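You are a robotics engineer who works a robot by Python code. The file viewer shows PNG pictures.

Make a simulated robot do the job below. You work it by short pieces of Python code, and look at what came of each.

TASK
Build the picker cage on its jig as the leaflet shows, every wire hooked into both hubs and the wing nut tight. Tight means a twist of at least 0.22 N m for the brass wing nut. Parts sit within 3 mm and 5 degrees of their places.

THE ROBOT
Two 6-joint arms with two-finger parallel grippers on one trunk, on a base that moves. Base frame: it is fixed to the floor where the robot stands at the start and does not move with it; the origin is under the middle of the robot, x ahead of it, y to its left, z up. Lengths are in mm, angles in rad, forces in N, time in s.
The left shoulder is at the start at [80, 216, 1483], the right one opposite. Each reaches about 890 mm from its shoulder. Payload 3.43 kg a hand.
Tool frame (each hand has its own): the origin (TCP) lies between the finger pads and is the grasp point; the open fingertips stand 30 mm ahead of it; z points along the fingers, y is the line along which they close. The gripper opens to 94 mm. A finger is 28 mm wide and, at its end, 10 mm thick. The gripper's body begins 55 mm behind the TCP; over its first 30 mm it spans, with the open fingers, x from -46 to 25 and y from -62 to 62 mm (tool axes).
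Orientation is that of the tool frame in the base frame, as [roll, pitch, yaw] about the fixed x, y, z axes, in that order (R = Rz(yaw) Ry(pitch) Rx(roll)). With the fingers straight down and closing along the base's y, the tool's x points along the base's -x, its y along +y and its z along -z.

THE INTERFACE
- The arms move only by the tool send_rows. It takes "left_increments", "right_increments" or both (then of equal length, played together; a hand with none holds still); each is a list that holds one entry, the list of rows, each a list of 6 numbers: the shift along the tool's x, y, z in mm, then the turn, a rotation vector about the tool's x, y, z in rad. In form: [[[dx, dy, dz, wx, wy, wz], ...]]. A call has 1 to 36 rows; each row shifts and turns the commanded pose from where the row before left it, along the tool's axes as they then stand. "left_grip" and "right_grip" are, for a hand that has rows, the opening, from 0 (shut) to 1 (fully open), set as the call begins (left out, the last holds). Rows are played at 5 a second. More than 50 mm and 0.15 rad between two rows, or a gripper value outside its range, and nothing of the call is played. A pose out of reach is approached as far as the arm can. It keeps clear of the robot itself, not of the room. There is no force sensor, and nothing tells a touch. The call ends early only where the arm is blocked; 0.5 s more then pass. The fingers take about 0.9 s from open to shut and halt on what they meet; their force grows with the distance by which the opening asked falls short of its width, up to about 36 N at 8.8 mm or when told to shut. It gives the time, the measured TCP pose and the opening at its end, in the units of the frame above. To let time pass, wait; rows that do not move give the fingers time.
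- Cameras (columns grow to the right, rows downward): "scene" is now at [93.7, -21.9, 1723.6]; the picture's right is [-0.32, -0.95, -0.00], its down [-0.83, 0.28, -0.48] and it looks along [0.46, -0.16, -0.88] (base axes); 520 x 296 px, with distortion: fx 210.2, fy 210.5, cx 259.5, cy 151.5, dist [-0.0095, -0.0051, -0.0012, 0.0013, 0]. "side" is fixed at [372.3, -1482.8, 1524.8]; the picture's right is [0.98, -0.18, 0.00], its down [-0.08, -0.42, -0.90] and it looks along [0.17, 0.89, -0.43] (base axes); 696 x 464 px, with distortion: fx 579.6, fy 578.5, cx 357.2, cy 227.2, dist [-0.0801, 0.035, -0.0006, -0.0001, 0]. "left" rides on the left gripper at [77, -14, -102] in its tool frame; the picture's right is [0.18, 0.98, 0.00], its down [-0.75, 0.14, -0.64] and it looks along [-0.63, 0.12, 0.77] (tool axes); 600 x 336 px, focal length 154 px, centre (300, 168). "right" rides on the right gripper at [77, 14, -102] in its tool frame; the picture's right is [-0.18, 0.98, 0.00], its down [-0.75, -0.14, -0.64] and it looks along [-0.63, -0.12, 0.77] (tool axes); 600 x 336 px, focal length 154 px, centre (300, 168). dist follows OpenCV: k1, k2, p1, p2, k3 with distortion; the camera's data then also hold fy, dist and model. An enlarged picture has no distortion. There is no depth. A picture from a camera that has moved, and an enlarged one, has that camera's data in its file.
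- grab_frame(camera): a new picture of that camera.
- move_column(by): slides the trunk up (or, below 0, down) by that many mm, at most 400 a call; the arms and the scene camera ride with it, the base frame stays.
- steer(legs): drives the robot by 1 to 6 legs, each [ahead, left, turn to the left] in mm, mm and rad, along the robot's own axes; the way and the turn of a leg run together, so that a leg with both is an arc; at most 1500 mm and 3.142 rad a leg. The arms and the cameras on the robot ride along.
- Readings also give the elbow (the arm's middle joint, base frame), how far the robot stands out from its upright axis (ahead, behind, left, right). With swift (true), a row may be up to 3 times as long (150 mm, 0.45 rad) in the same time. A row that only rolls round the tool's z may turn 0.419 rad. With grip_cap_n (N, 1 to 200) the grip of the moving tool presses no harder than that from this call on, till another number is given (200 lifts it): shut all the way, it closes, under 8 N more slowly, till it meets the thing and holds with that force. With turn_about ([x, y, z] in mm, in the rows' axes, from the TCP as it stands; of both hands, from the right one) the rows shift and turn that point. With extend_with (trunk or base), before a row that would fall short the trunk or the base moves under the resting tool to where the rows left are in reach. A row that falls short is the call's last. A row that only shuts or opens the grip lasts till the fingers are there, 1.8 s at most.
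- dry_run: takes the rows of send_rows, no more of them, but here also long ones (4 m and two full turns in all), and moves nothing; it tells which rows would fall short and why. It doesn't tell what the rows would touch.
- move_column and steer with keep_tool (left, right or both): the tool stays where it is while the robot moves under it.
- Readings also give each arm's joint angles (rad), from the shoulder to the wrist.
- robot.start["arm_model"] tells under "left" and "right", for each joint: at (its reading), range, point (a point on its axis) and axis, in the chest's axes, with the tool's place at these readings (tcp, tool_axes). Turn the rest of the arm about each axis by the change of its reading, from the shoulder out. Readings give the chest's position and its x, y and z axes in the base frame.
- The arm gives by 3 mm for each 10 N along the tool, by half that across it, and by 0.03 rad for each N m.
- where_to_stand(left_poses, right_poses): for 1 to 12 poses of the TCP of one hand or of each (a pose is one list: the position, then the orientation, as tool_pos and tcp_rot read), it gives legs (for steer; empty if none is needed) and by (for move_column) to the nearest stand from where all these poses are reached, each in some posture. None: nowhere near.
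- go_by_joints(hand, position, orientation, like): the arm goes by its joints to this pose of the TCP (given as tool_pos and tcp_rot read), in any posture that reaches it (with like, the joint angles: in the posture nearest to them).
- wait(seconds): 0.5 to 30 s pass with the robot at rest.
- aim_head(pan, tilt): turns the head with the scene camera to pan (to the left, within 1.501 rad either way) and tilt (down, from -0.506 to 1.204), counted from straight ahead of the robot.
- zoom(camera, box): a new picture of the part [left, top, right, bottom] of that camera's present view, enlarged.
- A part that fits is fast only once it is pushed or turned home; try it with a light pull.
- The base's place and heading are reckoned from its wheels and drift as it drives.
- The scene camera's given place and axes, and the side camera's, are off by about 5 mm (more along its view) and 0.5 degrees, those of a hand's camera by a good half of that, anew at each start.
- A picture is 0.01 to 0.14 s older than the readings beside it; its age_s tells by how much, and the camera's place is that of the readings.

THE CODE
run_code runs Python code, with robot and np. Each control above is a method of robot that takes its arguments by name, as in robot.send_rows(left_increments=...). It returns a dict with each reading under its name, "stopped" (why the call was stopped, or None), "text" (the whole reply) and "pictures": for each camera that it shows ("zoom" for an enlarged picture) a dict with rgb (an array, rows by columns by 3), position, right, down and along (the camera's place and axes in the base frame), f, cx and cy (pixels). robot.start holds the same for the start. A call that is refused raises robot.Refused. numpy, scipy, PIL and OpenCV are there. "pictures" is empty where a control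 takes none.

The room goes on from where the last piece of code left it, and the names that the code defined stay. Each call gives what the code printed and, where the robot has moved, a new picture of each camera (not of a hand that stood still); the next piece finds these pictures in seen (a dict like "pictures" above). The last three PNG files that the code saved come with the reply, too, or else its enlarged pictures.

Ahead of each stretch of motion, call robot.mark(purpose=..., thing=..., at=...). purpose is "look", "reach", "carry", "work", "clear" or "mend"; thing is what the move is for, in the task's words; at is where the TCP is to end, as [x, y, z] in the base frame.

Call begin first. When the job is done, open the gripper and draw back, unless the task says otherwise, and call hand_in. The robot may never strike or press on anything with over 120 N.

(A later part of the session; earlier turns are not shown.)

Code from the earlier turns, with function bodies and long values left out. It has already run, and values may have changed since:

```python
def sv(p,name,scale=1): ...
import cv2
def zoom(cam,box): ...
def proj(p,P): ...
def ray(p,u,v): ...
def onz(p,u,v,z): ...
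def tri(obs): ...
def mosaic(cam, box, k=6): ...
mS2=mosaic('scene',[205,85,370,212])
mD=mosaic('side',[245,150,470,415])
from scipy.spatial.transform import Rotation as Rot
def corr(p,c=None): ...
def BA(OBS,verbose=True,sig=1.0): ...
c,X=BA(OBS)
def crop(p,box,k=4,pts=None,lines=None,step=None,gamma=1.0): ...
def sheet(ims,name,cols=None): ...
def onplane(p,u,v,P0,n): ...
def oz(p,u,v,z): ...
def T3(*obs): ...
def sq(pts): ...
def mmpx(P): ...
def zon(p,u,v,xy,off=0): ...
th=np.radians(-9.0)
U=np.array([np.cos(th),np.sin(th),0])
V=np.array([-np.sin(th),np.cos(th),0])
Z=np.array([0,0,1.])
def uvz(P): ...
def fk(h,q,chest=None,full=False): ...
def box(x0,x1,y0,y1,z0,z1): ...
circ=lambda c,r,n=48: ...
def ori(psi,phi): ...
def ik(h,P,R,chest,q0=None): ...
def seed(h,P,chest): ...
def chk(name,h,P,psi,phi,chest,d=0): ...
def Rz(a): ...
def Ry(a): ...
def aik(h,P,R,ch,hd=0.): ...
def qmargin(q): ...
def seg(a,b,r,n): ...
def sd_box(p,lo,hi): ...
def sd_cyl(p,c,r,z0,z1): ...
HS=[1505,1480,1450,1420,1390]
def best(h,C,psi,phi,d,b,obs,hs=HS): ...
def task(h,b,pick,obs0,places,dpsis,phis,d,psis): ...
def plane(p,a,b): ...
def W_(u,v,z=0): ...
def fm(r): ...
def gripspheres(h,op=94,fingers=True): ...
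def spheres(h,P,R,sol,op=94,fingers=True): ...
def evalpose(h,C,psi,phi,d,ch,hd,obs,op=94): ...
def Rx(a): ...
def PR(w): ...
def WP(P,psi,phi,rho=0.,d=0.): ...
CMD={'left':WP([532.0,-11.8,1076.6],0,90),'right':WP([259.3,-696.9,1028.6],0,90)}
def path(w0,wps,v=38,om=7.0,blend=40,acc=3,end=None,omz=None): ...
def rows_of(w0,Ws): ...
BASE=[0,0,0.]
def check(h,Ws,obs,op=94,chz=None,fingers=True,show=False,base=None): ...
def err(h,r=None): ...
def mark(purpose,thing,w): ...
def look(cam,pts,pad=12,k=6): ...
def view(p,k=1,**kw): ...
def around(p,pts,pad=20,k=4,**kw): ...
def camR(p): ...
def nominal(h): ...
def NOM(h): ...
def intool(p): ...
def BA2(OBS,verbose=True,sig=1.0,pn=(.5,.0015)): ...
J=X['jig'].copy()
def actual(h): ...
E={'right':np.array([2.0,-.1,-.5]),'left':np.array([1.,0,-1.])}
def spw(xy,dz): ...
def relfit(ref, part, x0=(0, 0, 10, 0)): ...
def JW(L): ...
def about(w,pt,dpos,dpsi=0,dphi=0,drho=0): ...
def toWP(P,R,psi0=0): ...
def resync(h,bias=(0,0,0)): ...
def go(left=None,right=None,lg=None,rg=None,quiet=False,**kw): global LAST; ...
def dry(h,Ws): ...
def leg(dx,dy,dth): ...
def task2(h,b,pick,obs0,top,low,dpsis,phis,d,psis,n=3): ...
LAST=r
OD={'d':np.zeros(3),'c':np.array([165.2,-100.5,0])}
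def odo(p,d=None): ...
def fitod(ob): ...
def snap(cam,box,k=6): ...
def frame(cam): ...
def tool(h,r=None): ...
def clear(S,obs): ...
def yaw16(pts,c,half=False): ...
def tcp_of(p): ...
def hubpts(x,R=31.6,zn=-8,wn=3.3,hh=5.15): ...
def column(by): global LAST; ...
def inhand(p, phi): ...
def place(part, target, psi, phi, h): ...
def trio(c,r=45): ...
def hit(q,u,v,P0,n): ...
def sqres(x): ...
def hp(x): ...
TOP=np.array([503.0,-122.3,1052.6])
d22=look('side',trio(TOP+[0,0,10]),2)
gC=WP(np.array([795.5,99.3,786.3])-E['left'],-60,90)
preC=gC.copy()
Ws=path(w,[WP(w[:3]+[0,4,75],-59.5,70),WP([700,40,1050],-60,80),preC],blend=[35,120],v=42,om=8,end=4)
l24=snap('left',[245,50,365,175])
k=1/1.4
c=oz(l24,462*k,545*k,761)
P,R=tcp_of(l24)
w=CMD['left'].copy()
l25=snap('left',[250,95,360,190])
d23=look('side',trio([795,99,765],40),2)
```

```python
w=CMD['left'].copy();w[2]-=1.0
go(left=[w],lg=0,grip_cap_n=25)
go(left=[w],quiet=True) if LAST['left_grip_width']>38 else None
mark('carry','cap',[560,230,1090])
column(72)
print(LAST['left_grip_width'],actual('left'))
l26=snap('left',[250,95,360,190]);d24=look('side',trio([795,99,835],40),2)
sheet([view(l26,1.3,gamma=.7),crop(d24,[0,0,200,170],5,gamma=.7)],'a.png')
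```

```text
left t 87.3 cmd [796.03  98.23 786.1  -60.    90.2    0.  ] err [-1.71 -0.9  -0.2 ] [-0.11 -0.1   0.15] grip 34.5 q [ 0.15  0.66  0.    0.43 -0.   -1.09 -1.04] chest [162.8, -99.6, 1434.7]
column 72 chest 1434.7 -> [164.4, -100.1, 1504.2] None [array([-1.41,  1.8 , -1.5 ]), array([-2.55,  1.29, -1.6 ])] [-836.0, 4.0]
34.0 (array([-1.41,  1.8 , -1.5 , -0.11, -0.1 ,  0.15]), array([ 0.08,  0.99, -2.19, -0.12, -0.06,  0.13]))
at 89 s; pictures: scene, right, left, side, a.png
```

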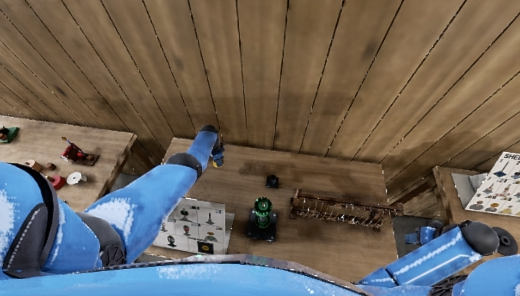

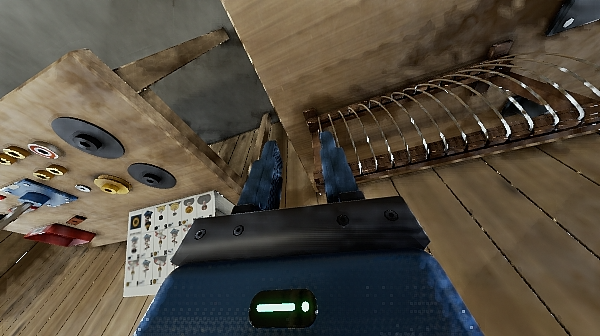

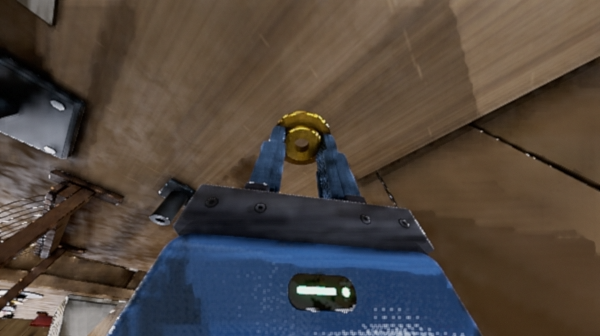

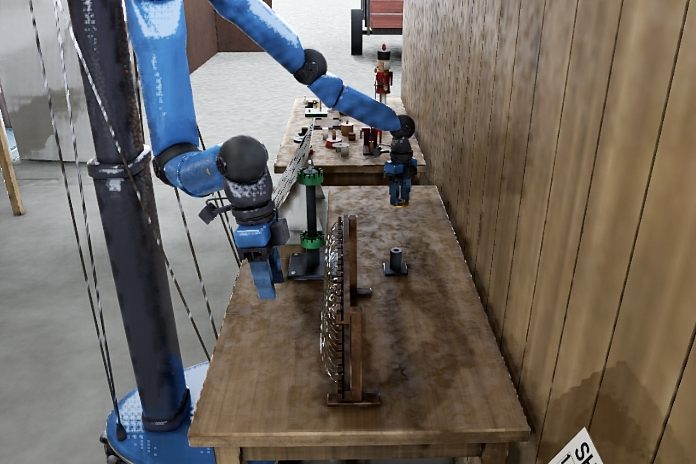

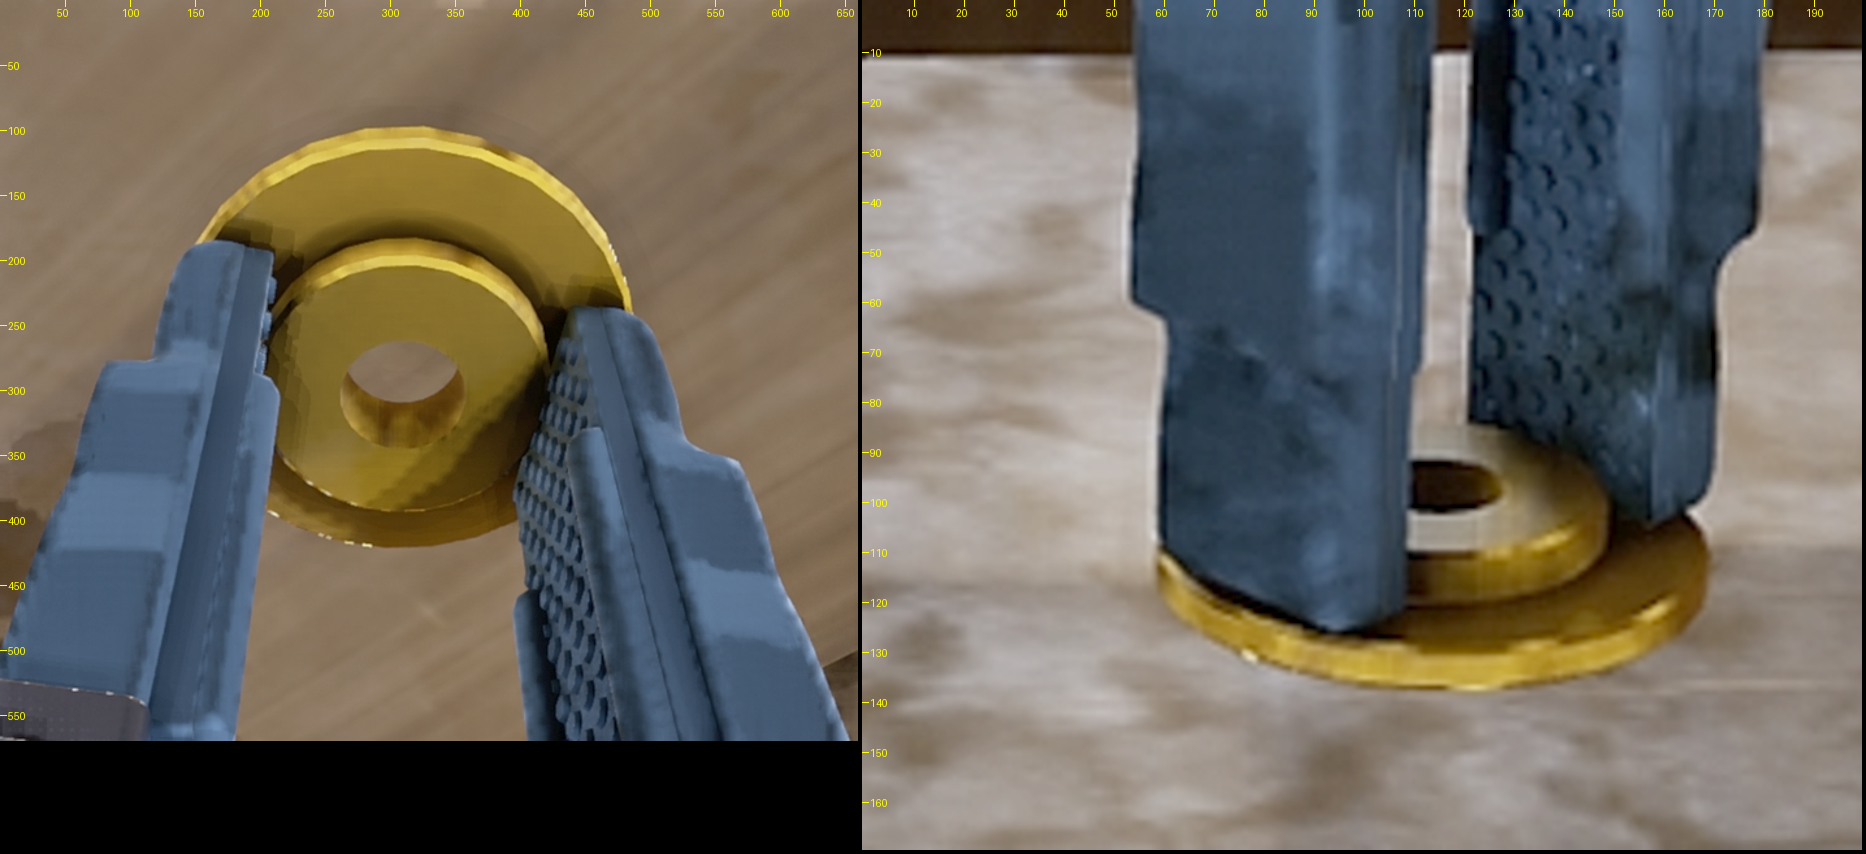

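```python
RT=60.5;ZW=1017.9   # TCP radius on the cage, wire top height on the cage
def slotw(k,dz=0,r=RT):
    a=-9+22.5*k;return WP([J[0]+r*np.cos(np.radians(a)),J[1]+r*np.sin(np.radians(a)),ZW-9+dz],a-180,90)
def rackw(i,dz=0): return WP(W_(80-38.5,-155-23*i,957.3-9+dz),-9,90)
def score(b,show=False):
    ch=[b[0],b[1],1504.5];hd=np.radians(b[2]);o={}
    def m(h,ws):
        r=[]
        for w in ws:
            sol=aik(h,*PR(w),ch,hd)
            if sol is None: return -1,-1
            q=sol[0];r.append((min(q[5]+2.007,q[3]-.45),3.002-abs(q[6])))
        return np.min(r,0)
    o['cage']=m('right',[slotw(k,24) for k in range(16)]+[slotw(k,0) for k in range(16)])
    o['rack']=m('right',[rackw(0,30),rackw(15,0),rackw(0,0)])
    o['nut']=m('left',[WP([*J[:2],1096],-30,90),WP([368,-10,782],-30,90)])
    if show: print(b,o)
    return min(o['cage'][0],o['cage'][1]*3,o['rack'][0],o['nut'][0])
res=[(score((x,y,t)),x,y,t) for x in range(-90,41,10) for y in range(-170,121,10) for t in (-9,0,9)]
res.sort(reverse=True)
for r_ in res[:8]: score(r_[1:],True)
for r_ in [r_ for r_ in res if r_[3]==-9][:2]+[r_ for r_ in res if r_[3]==0][:2]: score(r_[1:],True)
```

```text
(-80, -140, 9) {'cage': array([0.11, 0.04]), 'rack': array([0.32, 2.58]), 'nut': array([0.16, 2.71])}
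(-90, -140, 9) {'cage': array([0.12, 0.03]), 'rack': array([0.34, 2.59]), 'nut': array([0.19, 2.71])}
(-70, -140, 9) {'cage': array([0.1 , 0.03]), 'rack': array([0.3 , 2.57]), 'nut': array([0.14, 2.72])}
(-90, -150, 9) {'cage': array([0.13, 0.03]), 'rack': array([0.34, 2.61]), 'nut': array([0.18, 2.68])}
(-60, -130, 9) {'cage': array([0.08, 0.03]), 'rack': array([0.29, 2.54]), 'nut': array([0.12, 2.75])}
(-70, -130, 9) {'cage': array([0.09, 0.03]), 'rack': array([0.3 , 2.55]), 'nut': array([0.15, 2.74])}
(-50, -130, 9) {'cage': array([0.07, 0.03]), 'rack': array([0.27, 2.53]), 'nut': array([0.1 , 2.75])}
(-50, -120, 9) {'cage': array([0.07, 0.02]), 'rack': array([0.27, 2.52]), 'nut': array([0.11, 2.78])}
(-50, -110, -9) {'cage': array([0.07, 0.  ]), 'rack': array([0.36, 2.61]), 'nut': array([-0.02,  2.8 ])}
(-50, -120, -9) {'cage': array([-0.01,  0.02]), 'rack': array([0.39, 2.63]), 'nut': array([-0.03,  2.77])}
(-80, -130, 0) {'cage': array([0.08, 0.02]), 'rack': array([0.38, 2.62]), 'nut': array([0.08, 2.73])}
(-70, -130, 0) {'cage': array([0.14, 0.03]), 'rack': array([0.36, 2.61]), 'nut': array([0.06, 2.74])}
at 89 s; pictures: none, as the robot has not moved
```

```python
B2=np.array([-70,-135,np.radians(7)])
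rel=Rz(-B2[2])@(W_(-20,290,1090)-[B2[0],B2[1],0]);wait=WP(Rz(BASE[2])@rel+[BASE[0],BASE[1],0],-25-7+np.degrees(BASE[2]),90.2);print(wait)
Ws=path(CMD['left'],[wait],v=40,end=3);check('left',Ws,['sp1','cage'],op=35)
mark('carry','cap',W_(-20,290,1090))
go(left=Ws)
d=Rz(-BASE[2])@np.array([B2[0]-BASE[0],B2[1]-BASE[1],0]);lg_=leg(d[0],d[1],B2[2]-BASE[2]);print(lg_)
REL={}
for h in CMD:
    P,R=PR(CMD[h]);REL[h]=(Rz(-BASE[2])@(P-[BASE[0],BASE[1],0]),Rz(-BASE[2])@R)
ok=True
for t in np.linspace(0,1,7):
    a=lg_[2]*t;A=np.array([[np.sin(a),-(1-np.cos(a))],[1-np.cos(a),np.sin(a)]])/lg_[2];b=Rz(BASE[2])@np.r_[A@lg_[:2],0]+[BASE[0],BASE[1],0];o=[]
    for h in CMD:
        P=Rz(a+BASE[2])@REL[h][0]+b;R=Rz(a+BASE[2])@REL[h][1];sol=aik(h,P,R,[*b[:2],1504.5],a+BASE[2]);o.append(clear(spheres(h,P,R,sol,40),['sp1','cage']))
    print(b,o);ok&=min(x[0] for x in o)>25
if ok:
    r=robot.steer(legs=[lg_]);LAST=r
    r=robot.aim_head(pan=-0.2,tilt=1.0);LAST=r;print(r['text'])
```

```text
[ 824.71   25.52 1090.    -40.89   90.2     0.  ]
left 9 rows; clearance 89 to table at row 0; joint margin 0.11 at row 8; max dq 0.17 end q [ 0.02  0.61  0.    1.28 -0.   -1.9  -0.58]
left t 90.8 cmd [ 824.71   25.52 1090.    -40.89   90.2     0.  ] err [-1.13  1.76 -0.5 ] [-0.01  0.04 -0.05] grip 34.0 q [ 0.02  0.61  0.    1.28 -0.   -1.9  -0.58] chest [164.3, -100.3, 1504.3]
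[-236.17120306974581, -38.913182564738634, 0.27741042418904044]
[ 166.02 -100.11    0.  ] [(np.float64(98.0927914252365), 'wall'), (np.float64(84.75792734065129), 'rack')]
[ 126.15 -101.35    0.  ] [(np.float64(150.01310950150082), 'wall'), (np.float64(98.14024076019443), 'rack')]
[  86.38 -104.44    0.  ] [(np.float64(170.02115099613437), 'leaf'), (np.float64(113.01721654563406), 'rack')]
[  46.8  -109.36    0.  ] [(np.float64(136.10609508046883), 'leaf'), (np.float64(128.99038262152115), 'rack')]
[   7.49 -116.1     0.  ] [(np.float64(89.7495867731874), 'leaf'), (np.float64(145.61074107326573), 'rack')]
[ -31.48 -124.65    0.  ] [(np.float64(53.34832369994946), 'leaf'), (np.float64(160.3360464487205), 'rack')]
[ -70. -135.    0.] [(np.float64(45.14203741290963), 'leaf'), (np.float64(175.71088195158427), 'rack')]
time: 94.0
left_tool_pos: [524.3, 164.2, 1089.2]
left_tcp_rot: [-3.141, -0.004, 2.707]
left_grip_width: 34.0
left_joint angles: [0.019, 0.613, 0.0, 1.279, -0.002, -1.894, -0.579]
left_elbow: [213.8, 119.2, 1228.7]
right_tool_pos: [278.2, -586.6, 1031.6]
right_tcp_rot: [3.138, 0.138, 3.11]
right_grip_width: 39.7
right_joint angles: [0.965, -0.042, 0.0, 2.028, 0.106, -1.89, -0.771]
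right_elbow: [44.7, -357.5, 1140.8]
trunk travel left (down, up): [-836.0, 4.0]
robot x, y, heading: [-76.7, -139.6, 0.129]
stands out: [679.0, 399.0, 380.0, 540.0]
chest position: [-74.6, -138.5, 1504.8]
chest axes: [[0.9924, 0.1234, -0.0005], [-0.1234, 0.9924, 0.0001], [0.0005, 0.0, 1.0]]
head pan, tilt: [-0.199, 1.0]
at 94 s; pictures: scene, right, left, side
```

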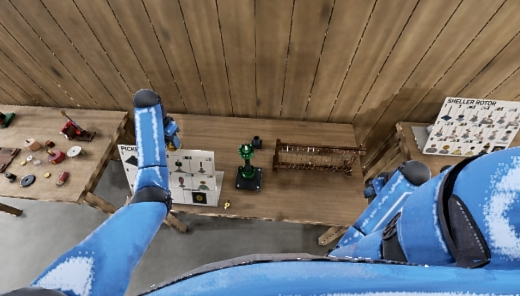

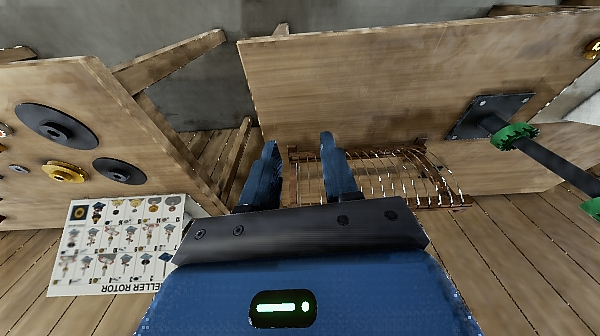

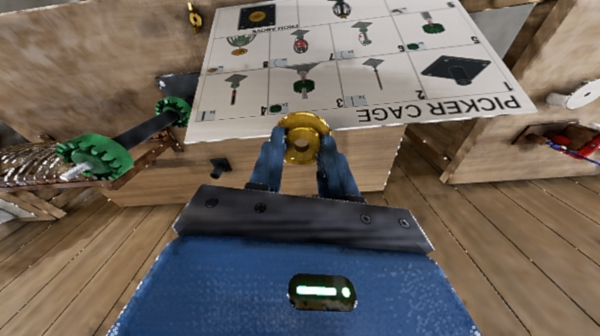

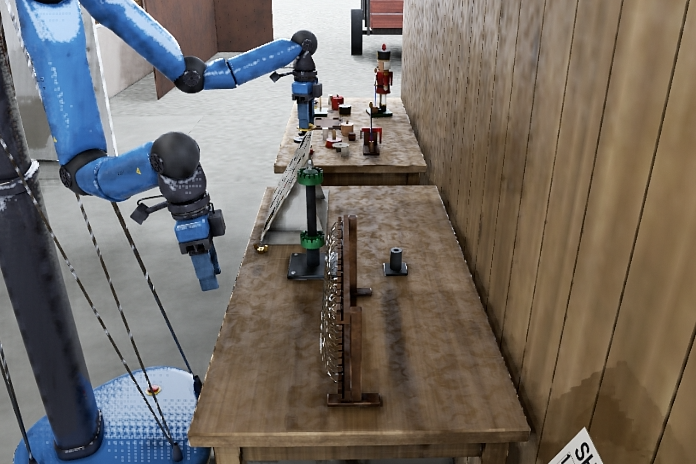

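```python
OD['d']=np.zeros(3);OD['c']=np.array([-75.,-138.7,0])
s7=snap('scene',[215,125,372,218]);view(s7,1.8,gamma=.7).save('a.png')
r7=snap('right',[280,80,600,225]);view(r7,.9,gamma=.7).save('b.png')
l27=snap('left',[45,0,245,190]);view(l27,1.1,gamma=.7).save('c.png')
for n in ('b_nl','b_nr','b_fl','b_fr','rk0','rk1','stand','nut'): print(n,proj(corr(s7),X[n])[0]*1.8,proj(corr(r7),X[n])[0]*.9,proj(corr(l27),X[n])[0]*1.1)
```

```text
b_nl [250.52 642.02] [1329.    105.47] [1031.78  522.92]
b_nr [459.   657.98] [1097.36  121.64] [773.76 550.58]
b_fl [277.42 457.34] [1136.33  294.16] [1148.44  786.3 ]
b_fr [476.21 471.3 ] [944.17 307.24] [925.62 807.38]
rk0 [655.46 203.69] [1043.52  678.72] [ 392.66 1188.92]
rk1 [1610.94  269.41] [ 44.75 730.71] [-730.6  1268.97]
stand [445.64 135.73] [866.4  567.41] [1117.31 1164.68]
nut [130.5 845. ] [1735.77 -195.32] [1000.12  127.7 ]
at 94 s; pictures: a.png, b.png, c.png
```

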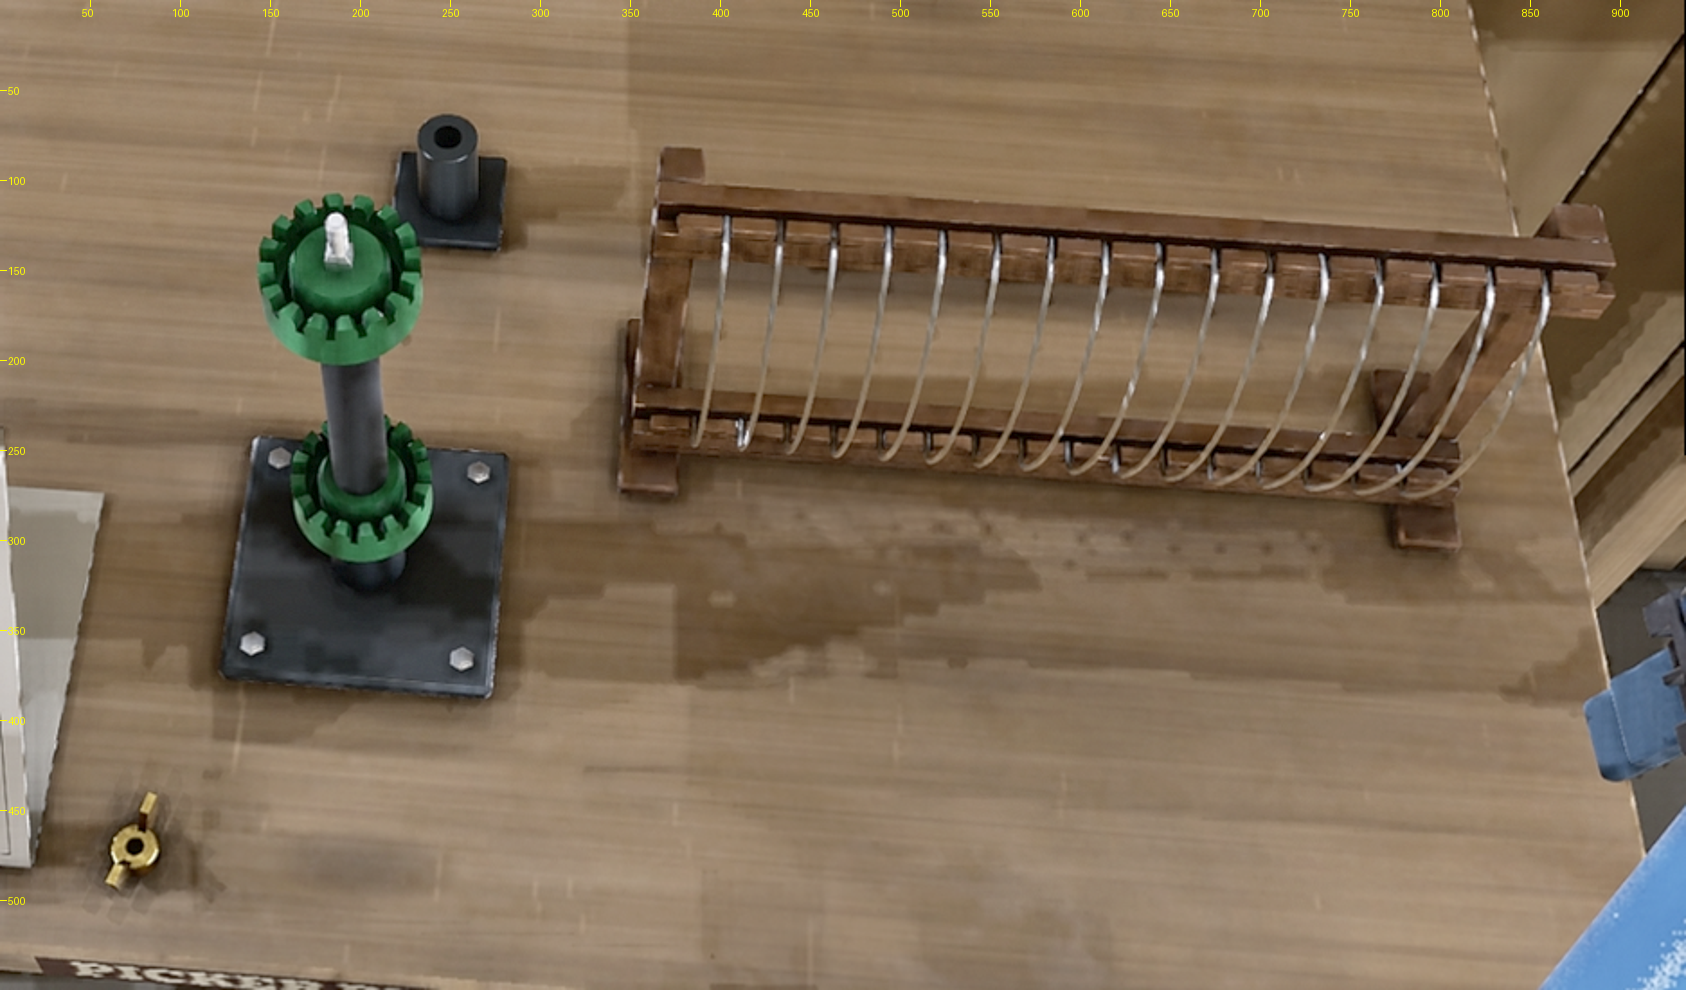

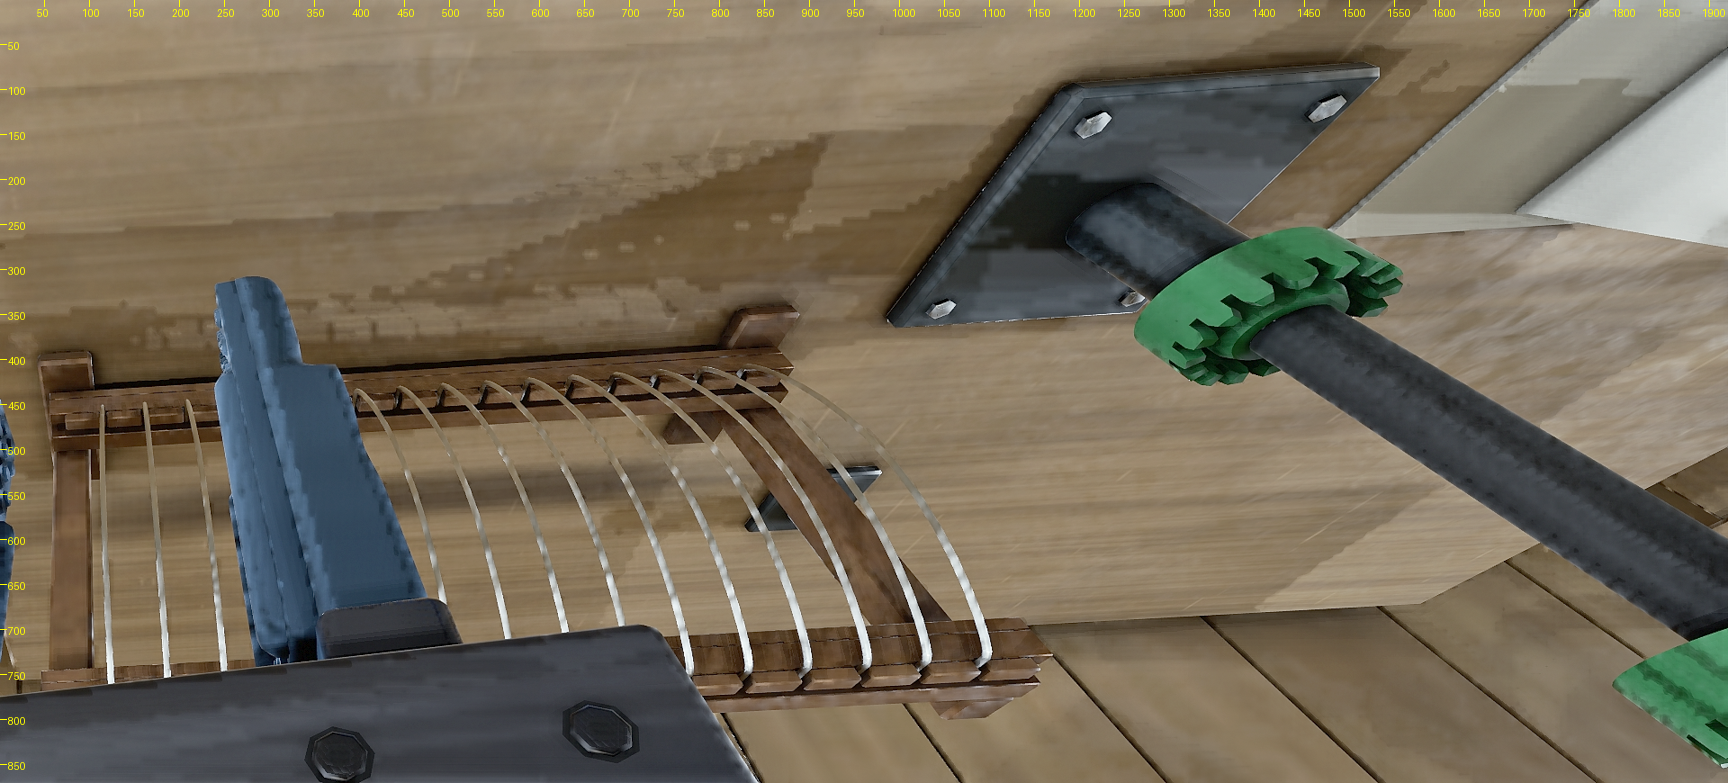

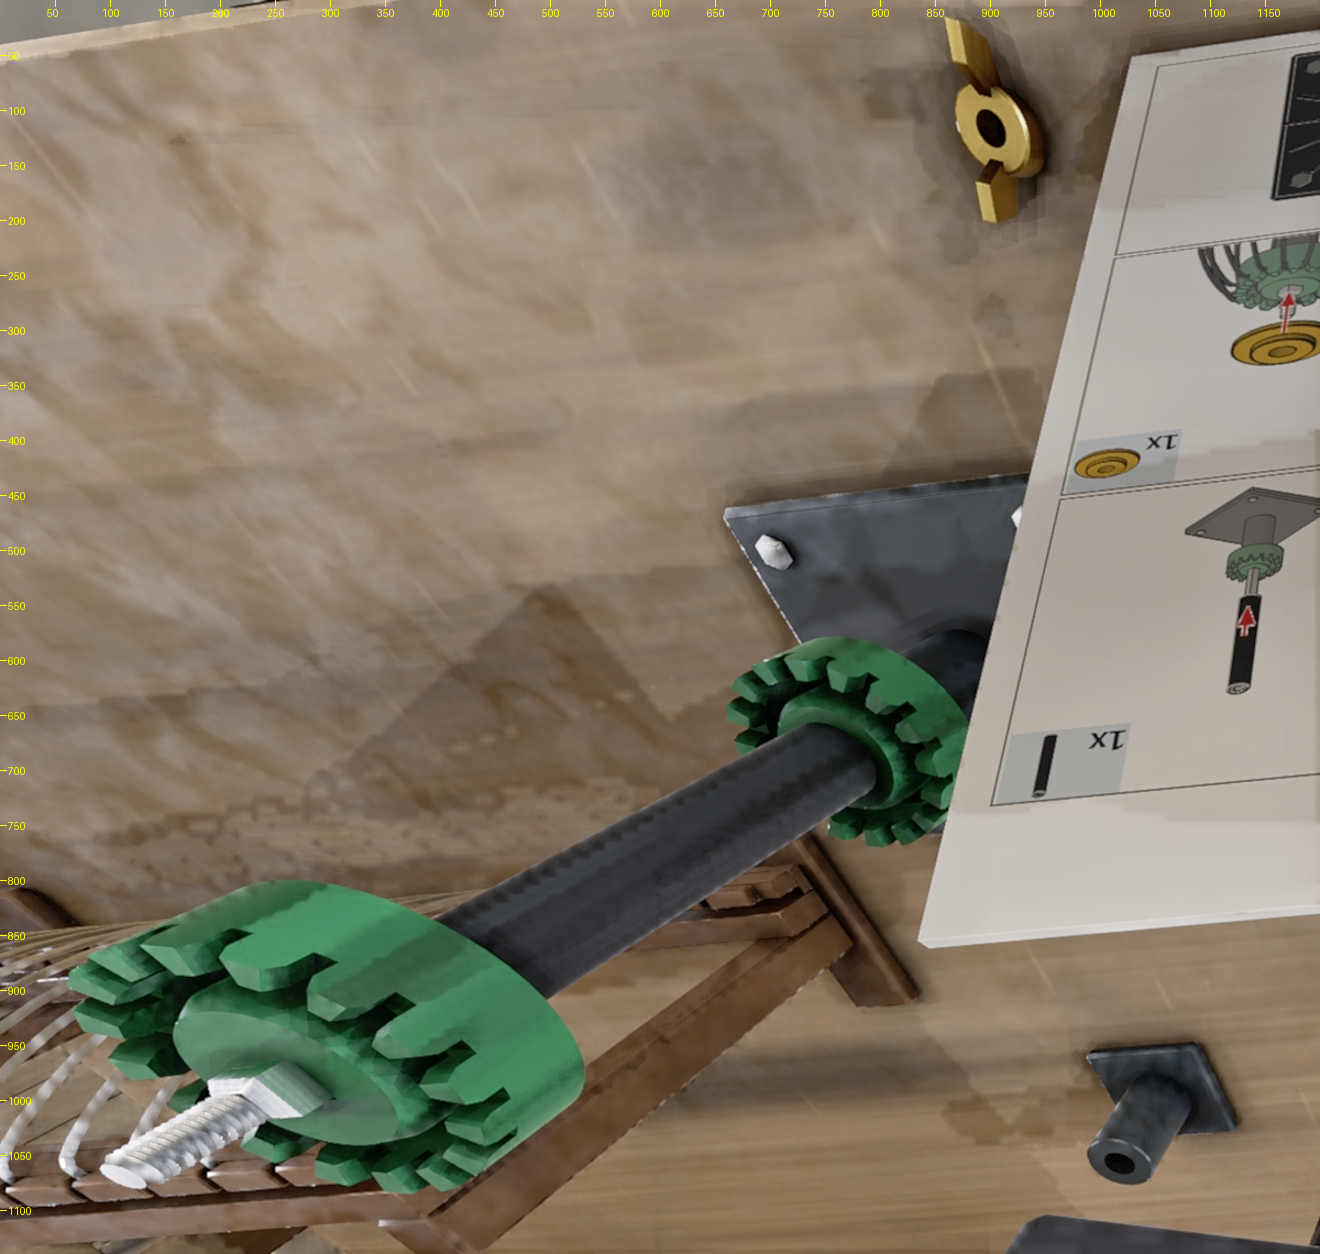

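```python
a,b,c=1/1.8,1/.9,1/1.1
ob=[(s7,'b_nl',252*a,643*a),(s7,'b_nr',461.5*a,658.5*a),(s7,'b_fl',280*a,458*a),(s7,'b_fr',478.5*a,472*a),(s7,'stand',447.5*a,137.5*a),(s7,'rk0',659*a,204*a),
(r7,'b_nl',1329*b,107*b),(r7,'b_nr',1095*b,124.5*b),(r7,'b_fr',943*b,309*b),(l27,'b_nr',773*c,552*c),(l27,'stand',1119.5*c,1163*c)]
OD['d']=fitod(ob);s7,r7,l27=odo(s7),odo(r7),odo(l27)
BASE[:]=[-74.6+OD['d'][0],-138.5+OD['d'][1],np.arctan2(.1234,.9924)+OD['d'][2]]
for h in CMD:
    CMD[h]=toWP(Rz(BASE[2])@REL[h][0]+[BASE[0],BASE[1],0],Rz(BASE[2])@REL[h][1],CMD[h][3]);print(h,CMD[h],actual(h))
print('nut',T3((s7,134.5*a,846*a),(l27,991*c,128*c),(mD,110.5,579.7)))
# generic edge fitting
from scipy.ndimage import map_coordinates,gaussian_filter
def HUBE():
    E_=[];R_=32.
    for j in range(16):
        a0=np.radians(22.5*j);er=np.array([np.cos(a0),np.sin(a0),0]);et=np.array([-np.sin(a0),np.cos(a0),0])
        pt=lambda r,t,z:er*np.sqrt(r*r-t*t)+et*t+Z*z
        for sg in (1,-1):
            E_.append((pt(R_,sg*1.8,-7.9),pt(R_,sg*1.8,-3.2),er,'o'));E_.append((pt(R_,sg*1.8,-3.),pt(R_,sg*3.4,0),er,'o'));E_.append((pt(R_,sg*3.4,0),pt(25.3,sg*3.4,0),er,'t'))
        E_.append((pt(R_,-1.8,-7.9),pt(R_,1.8,-7.9),er,'o'))
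        a1=a0+np.radians(11.25);e1=np.array([np.cos(a1),np.sin(a1),0]);t1=np.array([-np.sin(a1),np.cos(a1),0])
        E_.append((e1*31.87-t1*2.9,e1*31.87+t1*2.9,e1,'t'));E_.append((e1*25.3-t1*1.55,e1*25.3+t1*1.55,e1,'t'))
    for j in range(48):
        a0,a1=np.radians(7.5*j),np.radians(7.5*j+7.5);f=lambda a_:np.array([np.cos(a_),np.sin(a_),0])
        E_.append((f(a0)*R_-Z*26,f(a1)*R_-Z*26,f((a0+a1)/2),'o'))
    return E_
HE=HUBE()
def hubM(x): return Rot.from_rotvec(np.radians([x[4],x[5],0])).as_matrix()@Rz(np.radians(x[3]))
def hublines(x,p):
    M=hubM(x);o=corr(p)['position'];L=[]
    for A,B,n,kind in HE:
        A2,B2=M@A+x[:3],M@B+x[:3];v=o-A2;v/=np.linalg.norm(v)
        if kind=='t' or (M@n)@v>.08: L.append(np.array([A2,B2]))
    return L
HU=np.array([503.3,-122.3,1024.8,-9,0,0]);HL=np.array([503.5,-123.2,848.7,-9,0,0])
d25=snap('side',[270,150,350,277])
ims=[]
for p in (d25,s7,l27,r7):
    for hx in (HU,HL):
        if p is r7 and hx is HU: continue
        pts=np.vstack([circ(hx[:3],33),circ(hx[:3]-[0,0,26],33)]);q=proj(corr(p),pts);k_=480/np.ptp(q[:,0])
        ims.append(around(p,pts,3,k_,lines=hublines(hx,p),gamma=.7))
sheet(ims,'a.png',3)
```

```text
[-0.18  3.78] -0.266163505959792 [ 0.9  0.2  0.4  0.  -0.2  0.3 -0.  -0.1 -0.5 -0.5 -0.6 -0.2 -0.8 -0.
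  0.4 -0.5  0.5  0.3  0.2 -0.4 -0.4  0.8 -0.1 -0.1  0.   0.4 -0.2 -0.6
  0.  -0.4  0.2  0.1 -0.5 -0.5 -0.1  0.3 -0.4 -0.6 -0.5  0.1]
left [ 525.25  164.63 1090.    -25.18   90.2     0.  ] (array([ 0.26,  0.56, -0.8 , -0.02,  0.04,  0.01]), array([ 0.17,  1.73, -1.76, -0.03, -0.07,  0.08]))
right [ 276.33 -586.21 1032.5    -2.18   82.      0.  ] (array([-0.4 ,  1.75, -0.9 ,  0.21,  0.09,  0.13]), array([-0.04,  2.87, -1.32,  0.21,  0.1 ,  0.01]))
nut (array([367.73, -10.53, 761.12]), [0.33, 0.31, 0.09])
at 94 s; pictures: a.png
```

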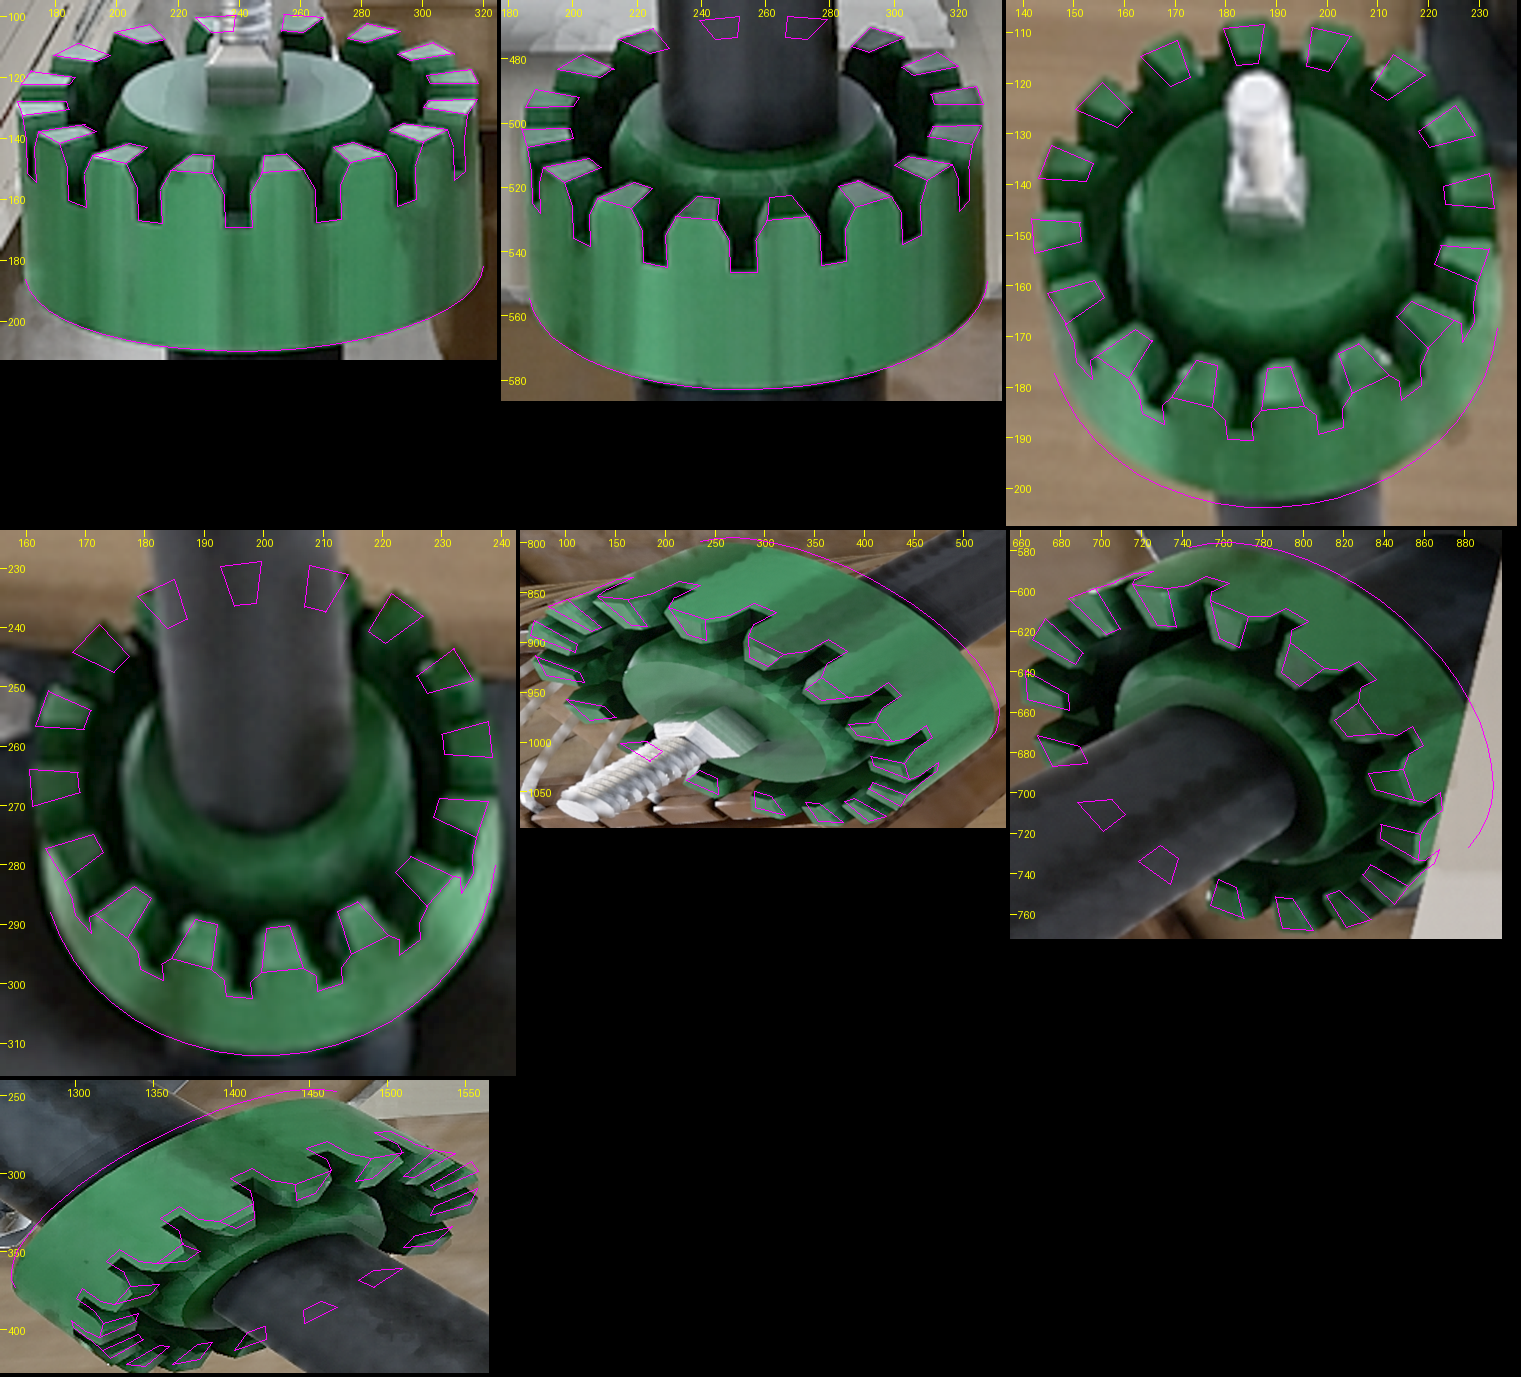

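```python
from scipy.optimize import minimize
def grads(p,sig):
    key='_g%.1f'%sig
    if key not in p:
        im=(p['rgb'].astype(np.float32)/255)**.6;im=cv2.GaussianBlur(im,(0,0),sig)
        p[key]=(cv2.Sobel(im,cv2.CV_32F,1,0,ksize=3)*sig/8,cv2.Sobel(im,cv2.CV_32F,0,1,ksize=3)*sig/8)
    return p[key]
def samp(G,q):
    h,w=G.shape[:2];x=np.clip(q[:,0],0,w-1.001);y=np.clip(q[:,1],0,h-1.001);x0=x.astype(int);y0=y.astype(int);fx=(x-x0)[:,None];fy=(y-y0)[:,None]
    ok=((q[:,0]>0)&(q[:,0]<w-1)&(q[:,1]>0)&(q[:,1]<h-1))[:,None]
    return ok*((G[y0,x0]*(1-fx)+G[y0,x0+1]*fx)*(1-fy)+(G[y0+1,x0]*(1-fx)+G[y0+1,x0+1]*fx)*fy)
def resp(p,q,n,sig):
    gx,gy=grads(p,sig);return np.linalg.norm(samp(gx,q)*n[:,:1]+samp(gy,q)*n[:,1:],axis=1)
def normals(c,A,T):
    q=proj(c,A);t=proj(c,A+T*.05)-q;t/=np.linalg.norm(t,axis=1)[:,None]+1e-9;return q,np.c_[-t[:,1],t[:,0]]
def hubsamples(x,p,c=None):
    c=c or corr(p);M=hubM(x);o=c['position'];A_=[];T_=[]
    for A,B,n,kind in HE:
        v=o-(M@A+x[:3]);v/=np.linalg.norm(v);f=(M@n)@v
        if kind=='o' and f<.15: continue
        if kind=='t':
            vh=v[:2]/np.linalg.norm(v[:2]);Aw=M@A
            if Aw[:2]@vh<0 and abs(Aw[0]*vh[1]-Aw[1]*vh[0])<15: continue
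        L=np.linalg.norm(B-A);m=max(1,int(L/1.0))
        for t in (np.arange(m)+.5)/m: A_.append(A+(B-A)*t);T_.append((B-A)/L)
    return np.array(A_),np.array(T_)
def fithub(ps,x0,free=(0,1,3),sigs=(3,1.2),cams=None,prior=None):
    x=np.array(x0,float);cs=cams or [corr(p) for p in ps];S=[hubsamples(x,p,c) for p,c in zip(ps,cs)];free=list(free)
    for sig in sigs:
        def f(d):
            y=x.copy();y[free]+=d;M=hubM(y);s_=0
            for p,c,(A,T) in zip(ps,cs,S):
                q,n=normals(c,A@M.T+y[:3],T@M.T);s_+=np.sqrt(resp(p,q,n,sig)+1e-4).mean()
            return -s_
        so=minimize(f,np.zeros(len(free)),method='Nelder-Mead',options=dict(initial_simplex=np.vstack([np.zeros(len(free)),np.eye(len(free))*sig*.3]),xatol=.01,fatol=1e-5));x[free]+=so.x
    return x,-so.fun/len(ps)
WH=176.0;WR=1.35
def wirepts(step=1.5,pw=.8,bow=26.,flat=14.):
    s_=np.linspace(0,1,600);P=np.c_[flat+bow*np.sin(np.pi*s_).clip(0)**pw,-WH*s_]
    P=np.vstack([[0,-9.3],[0,-1.2],[1.2,0],P,[1.2,-WH],[0,-WH-1.2],[0,-WH-9.3]]);L=np.r_[0,np.cumsum(np.linalg.norm(np.diff(P,axis=0),axis=1))]
    t=np.arange(0,L[-1],step);Q=np.c_[np.interp(t,L,P[:,0]),np.zeros(len(t)),np.interp(t,L,P[:,1])];T=np.gradient(Q,axis=0);return Q,T/np.linalg.norm(T,axis=1)[:,None]
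WQ,WT=wirepts()
def wirescore(p,c,A,T,sig,wr=None):
    q,n=normals(c,A,T);v=A-c['position'];side=np.cross(T,v);side/=np.linalg.norm(side,axis=1)[:,None];wr=wr or WR
    a=resp(p,proj(c,A+side*wr),n,sig);b=resp(p,proj(c,A-side*wr),n,sig);return np.sqrt(np.sqrt(a*b)+1e-4)
def rackwire(i,x,Q=None):
    # x: hook line u, v0, pitch, top z, rack yaw
    Q=WQ if Q is None else Q;a=th+np.radians(x[4]);Uu=np.array([np.cos(a),np.sin(a),0]);Vv=np.array([-np.sin(a),np.cos(a),0])
    o=W_(x[0],x[1],x[3])-Vv*x[2]*i;return o+Q@np.array([-Uu,-Vv,Z]),np.array([-Uu,-Vv,Z])
for nm,hx in (('U',HU),('L',HL)):
    for ps in ([d25],[s7],[l27],[d25,s7,l27]): print(nm,[p['cam'] for p in ps],*fithub(ps,hx))
sel=(WQ[:,0]>11)
def rackfit(ps,x0,free,idx=range(16),sig=1.0,shape=None):
    x=np.array(x0,float);cs=[corr(p) for p in ps]
    def f(d):
        y=x.copy();y[free]+=d*np.array([1,1,.1,1,.1])[free];W=[rackwire(i,y) for i in idx];A=np.vstack([w[0][sel] for w in W]);T=np.vstack([WT[sel]@w[1] for w in W])
        return -sum(wirescore(p,c,A,T,sig).mean() for p,c in zip(ps,cs))
    so=minimize(f,np.zeros(len(free)),method='Nelder-Mead',options=dict(initial_simplex=np.vstack([np.zeros(len(free)),np.eye(len(free))*.8]),xatol=.01,fatol=1e-5));x[free]+=so.x*np.array([1,1,.1,1,.1])[free];return x,-so.fun/len(ps)
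RK=np.array([80,-155,23,957.2,0.])
for ps in ([s7],[mS2],[r7],[mD],[s7,mS2,mD]):
    x,sc=rackfit(ps,RK,[0,1,2,4] if len(ps)==1 else [0,1,2,3,4]);print([p['cam'] for p in ps],x,sc)
RK=x
sheet([crop(s7,[340,90,640,290],3,lines=[rackwire(i,RK)[0] for i in range(16)]),crop(mD,[440,880,620,1410],1.6,lines=[rackwire(15,RK)[0]],gamma=.7)],'a.png')
```

```text
U ['side'] [ 503.05 -122.28 1024.8    -8.92    0.      0.  ] 0.39434935672156796
U ['scene'] [ 504.62 -122.74 1024.8    -9.11    0.      0.  ] 0.3231991912070399
U ['left'] [ 503.87 -124.47 1024.8    -9.02    0.      0.  ] 0.3242757508062084
U ['side', 'scene', 'left'] [ 503.53 -123.89 1024.8    -9.68    0.      0.  ] 0.2854574225499868
L ['side'] [ 503.36 -123.    848.7    -8.89    0.      0.  ] 0.3708804630695817
L ['scene'] [ 504.14 -123.53  848.7    -8.96    0.      0.  ] 0.33600504106979384
L ['left'] [ 503.81 -124.64  848.7    -9.02    0.      0.  ] 0.28231115899038794
L ['side', 'scene', 'left'] [ 503.58 -123.98  848.7    -9.27    0.      0.  ] 0.30430500539244415
['scene'] [  79.47 -155.48   23.03  957.2    -0.2 ] 0.3049072003145512
['scene'] [  79.46 -154.81   23.03  957.2    -0.12] 0.2885688363591967
['right'] [  80.85 -154.06   23.07  957.2    -0.12] 0.2551263248367548
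['side'] [  79.02 -155.25   23.02  957.2    -0.02] 0.19667073562464535
['scene', 'scene', 'side'] [  79.09 -154.98   23.05  957.21   -0.04] 0.25646446504737364
at 94 s; pictures: a.png
```

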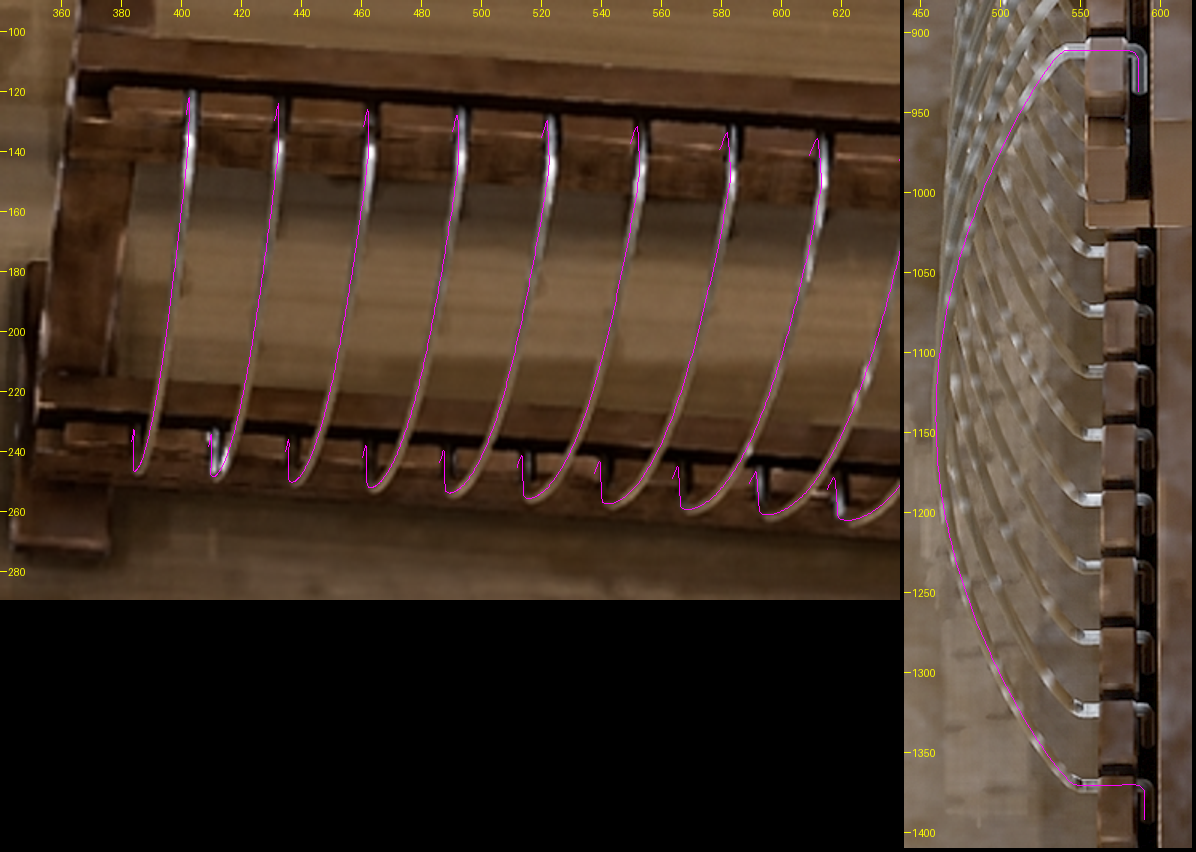

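```python
RK=np.array([79.1,-155.1,23.03,957.2,-.08]);HU=np.array([503.5,-123.2,1024.8,-9,0,0]);HL=np.array([503.6,-123.4,848.8,-9,0,0])
GD,GZ=38.0,9.0   # TCP: outward of the hook line, below the wire's top
E['right']=np.array([-.2,2.2,-1.1])
def rackw(i,dz=0,du=0):
    o=rackwire(i,RK,np.array([[GD+du,0,-GZ+dz]]))[0][0];return WP(o-E['right'],-9.1,90)
w=rackw(0,35)
Ws=path(CMD['right'],[WP([470,-330,1020],-8,89),w],blend=80,v=42,end=4);check('right',Ws,['cage'],op=14)
mark('reach','wire',rackw(0))
go(right=Ws,rg=14)
print(actual('right'))
def fitrack(p,idx,free=(0,1,2)):
    c=corr(p);W=[rackwire(i,RK) for i in idx];A=np.vstack([w[0][sel] for w in W]);T=np.vstack([WT[sel]@w[1] for w in W]);B=np.array([U,V,Z]);x=np.zeros(3);free=list(free)
    def f(d,sig):
        y=x.copy();y[free]+=d;return -wirescore(p,c,A+y@B,T,sig).mean()
    g_=[(f(np.array([0,v,0.])[free],2.),v) for v in np.arange(-4,4.1,.4)];x[1]=min(g_)[1]
    for sig in (2.,1.2):
        so=minimize(f,np.zeros(len(free)),args=(sig,),method='Nelder-Mead',options=dict(initial_simplex=np.vstack([np.zeros(len(free)),np.eye(len(free))*.7]),xatol=.01,fatol=1e-5));x[free]+=so.x
    return x,-so.fun
r8=snap('right',[170,30,370,200])
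x,sc=fitrack(r8,[0,1,2,3]);print(x,sc)
P,R=tcp_of(r8);print('needed move (u,v,z)',(rackw(0)[:3]+E['right']+x@np.array([U,V,Z])-P)@np.array([U,V,Z]).T)
view(r8,1.2,gamma=.7,lines=[rackwire(i,RK)[0]+x@np.array([U,V,Z]) for i in range(4)]).save('a.png')
```

```text
right 12 rows; clearance 9 to rack at row 11; joint margin 0.12 at row 5; max dq 0.14 end q [ 0.01  0.39  0.    1.31 -0.   -1.7   0.27]
right t 97.5 cmd [ 520.03 -285.11  984.3    -9.1    90.      0.  ] err [ 1.61  2.81 -0.1 ] [0.28 0.07 0.15] grip 14.0 q [ 0.01  0.39  0.    1.31  0.01 -1.71  0.27] chest [-74.8, -138.4, 1504.8]
(array([ 1.61,  2.81, -0.1 ,  0.28,  0.07,  0.15]), array([ 0.57,  3.42, -1.32,  0.28,  0.07,  0.22]))
[ 0.53 -0.17 -0.64] 0.31216942475576015
needed move (u,v,z) [ -0.03  -1.49 -35.42]
at 98 s; pictures: scene, right, side, a.png
```

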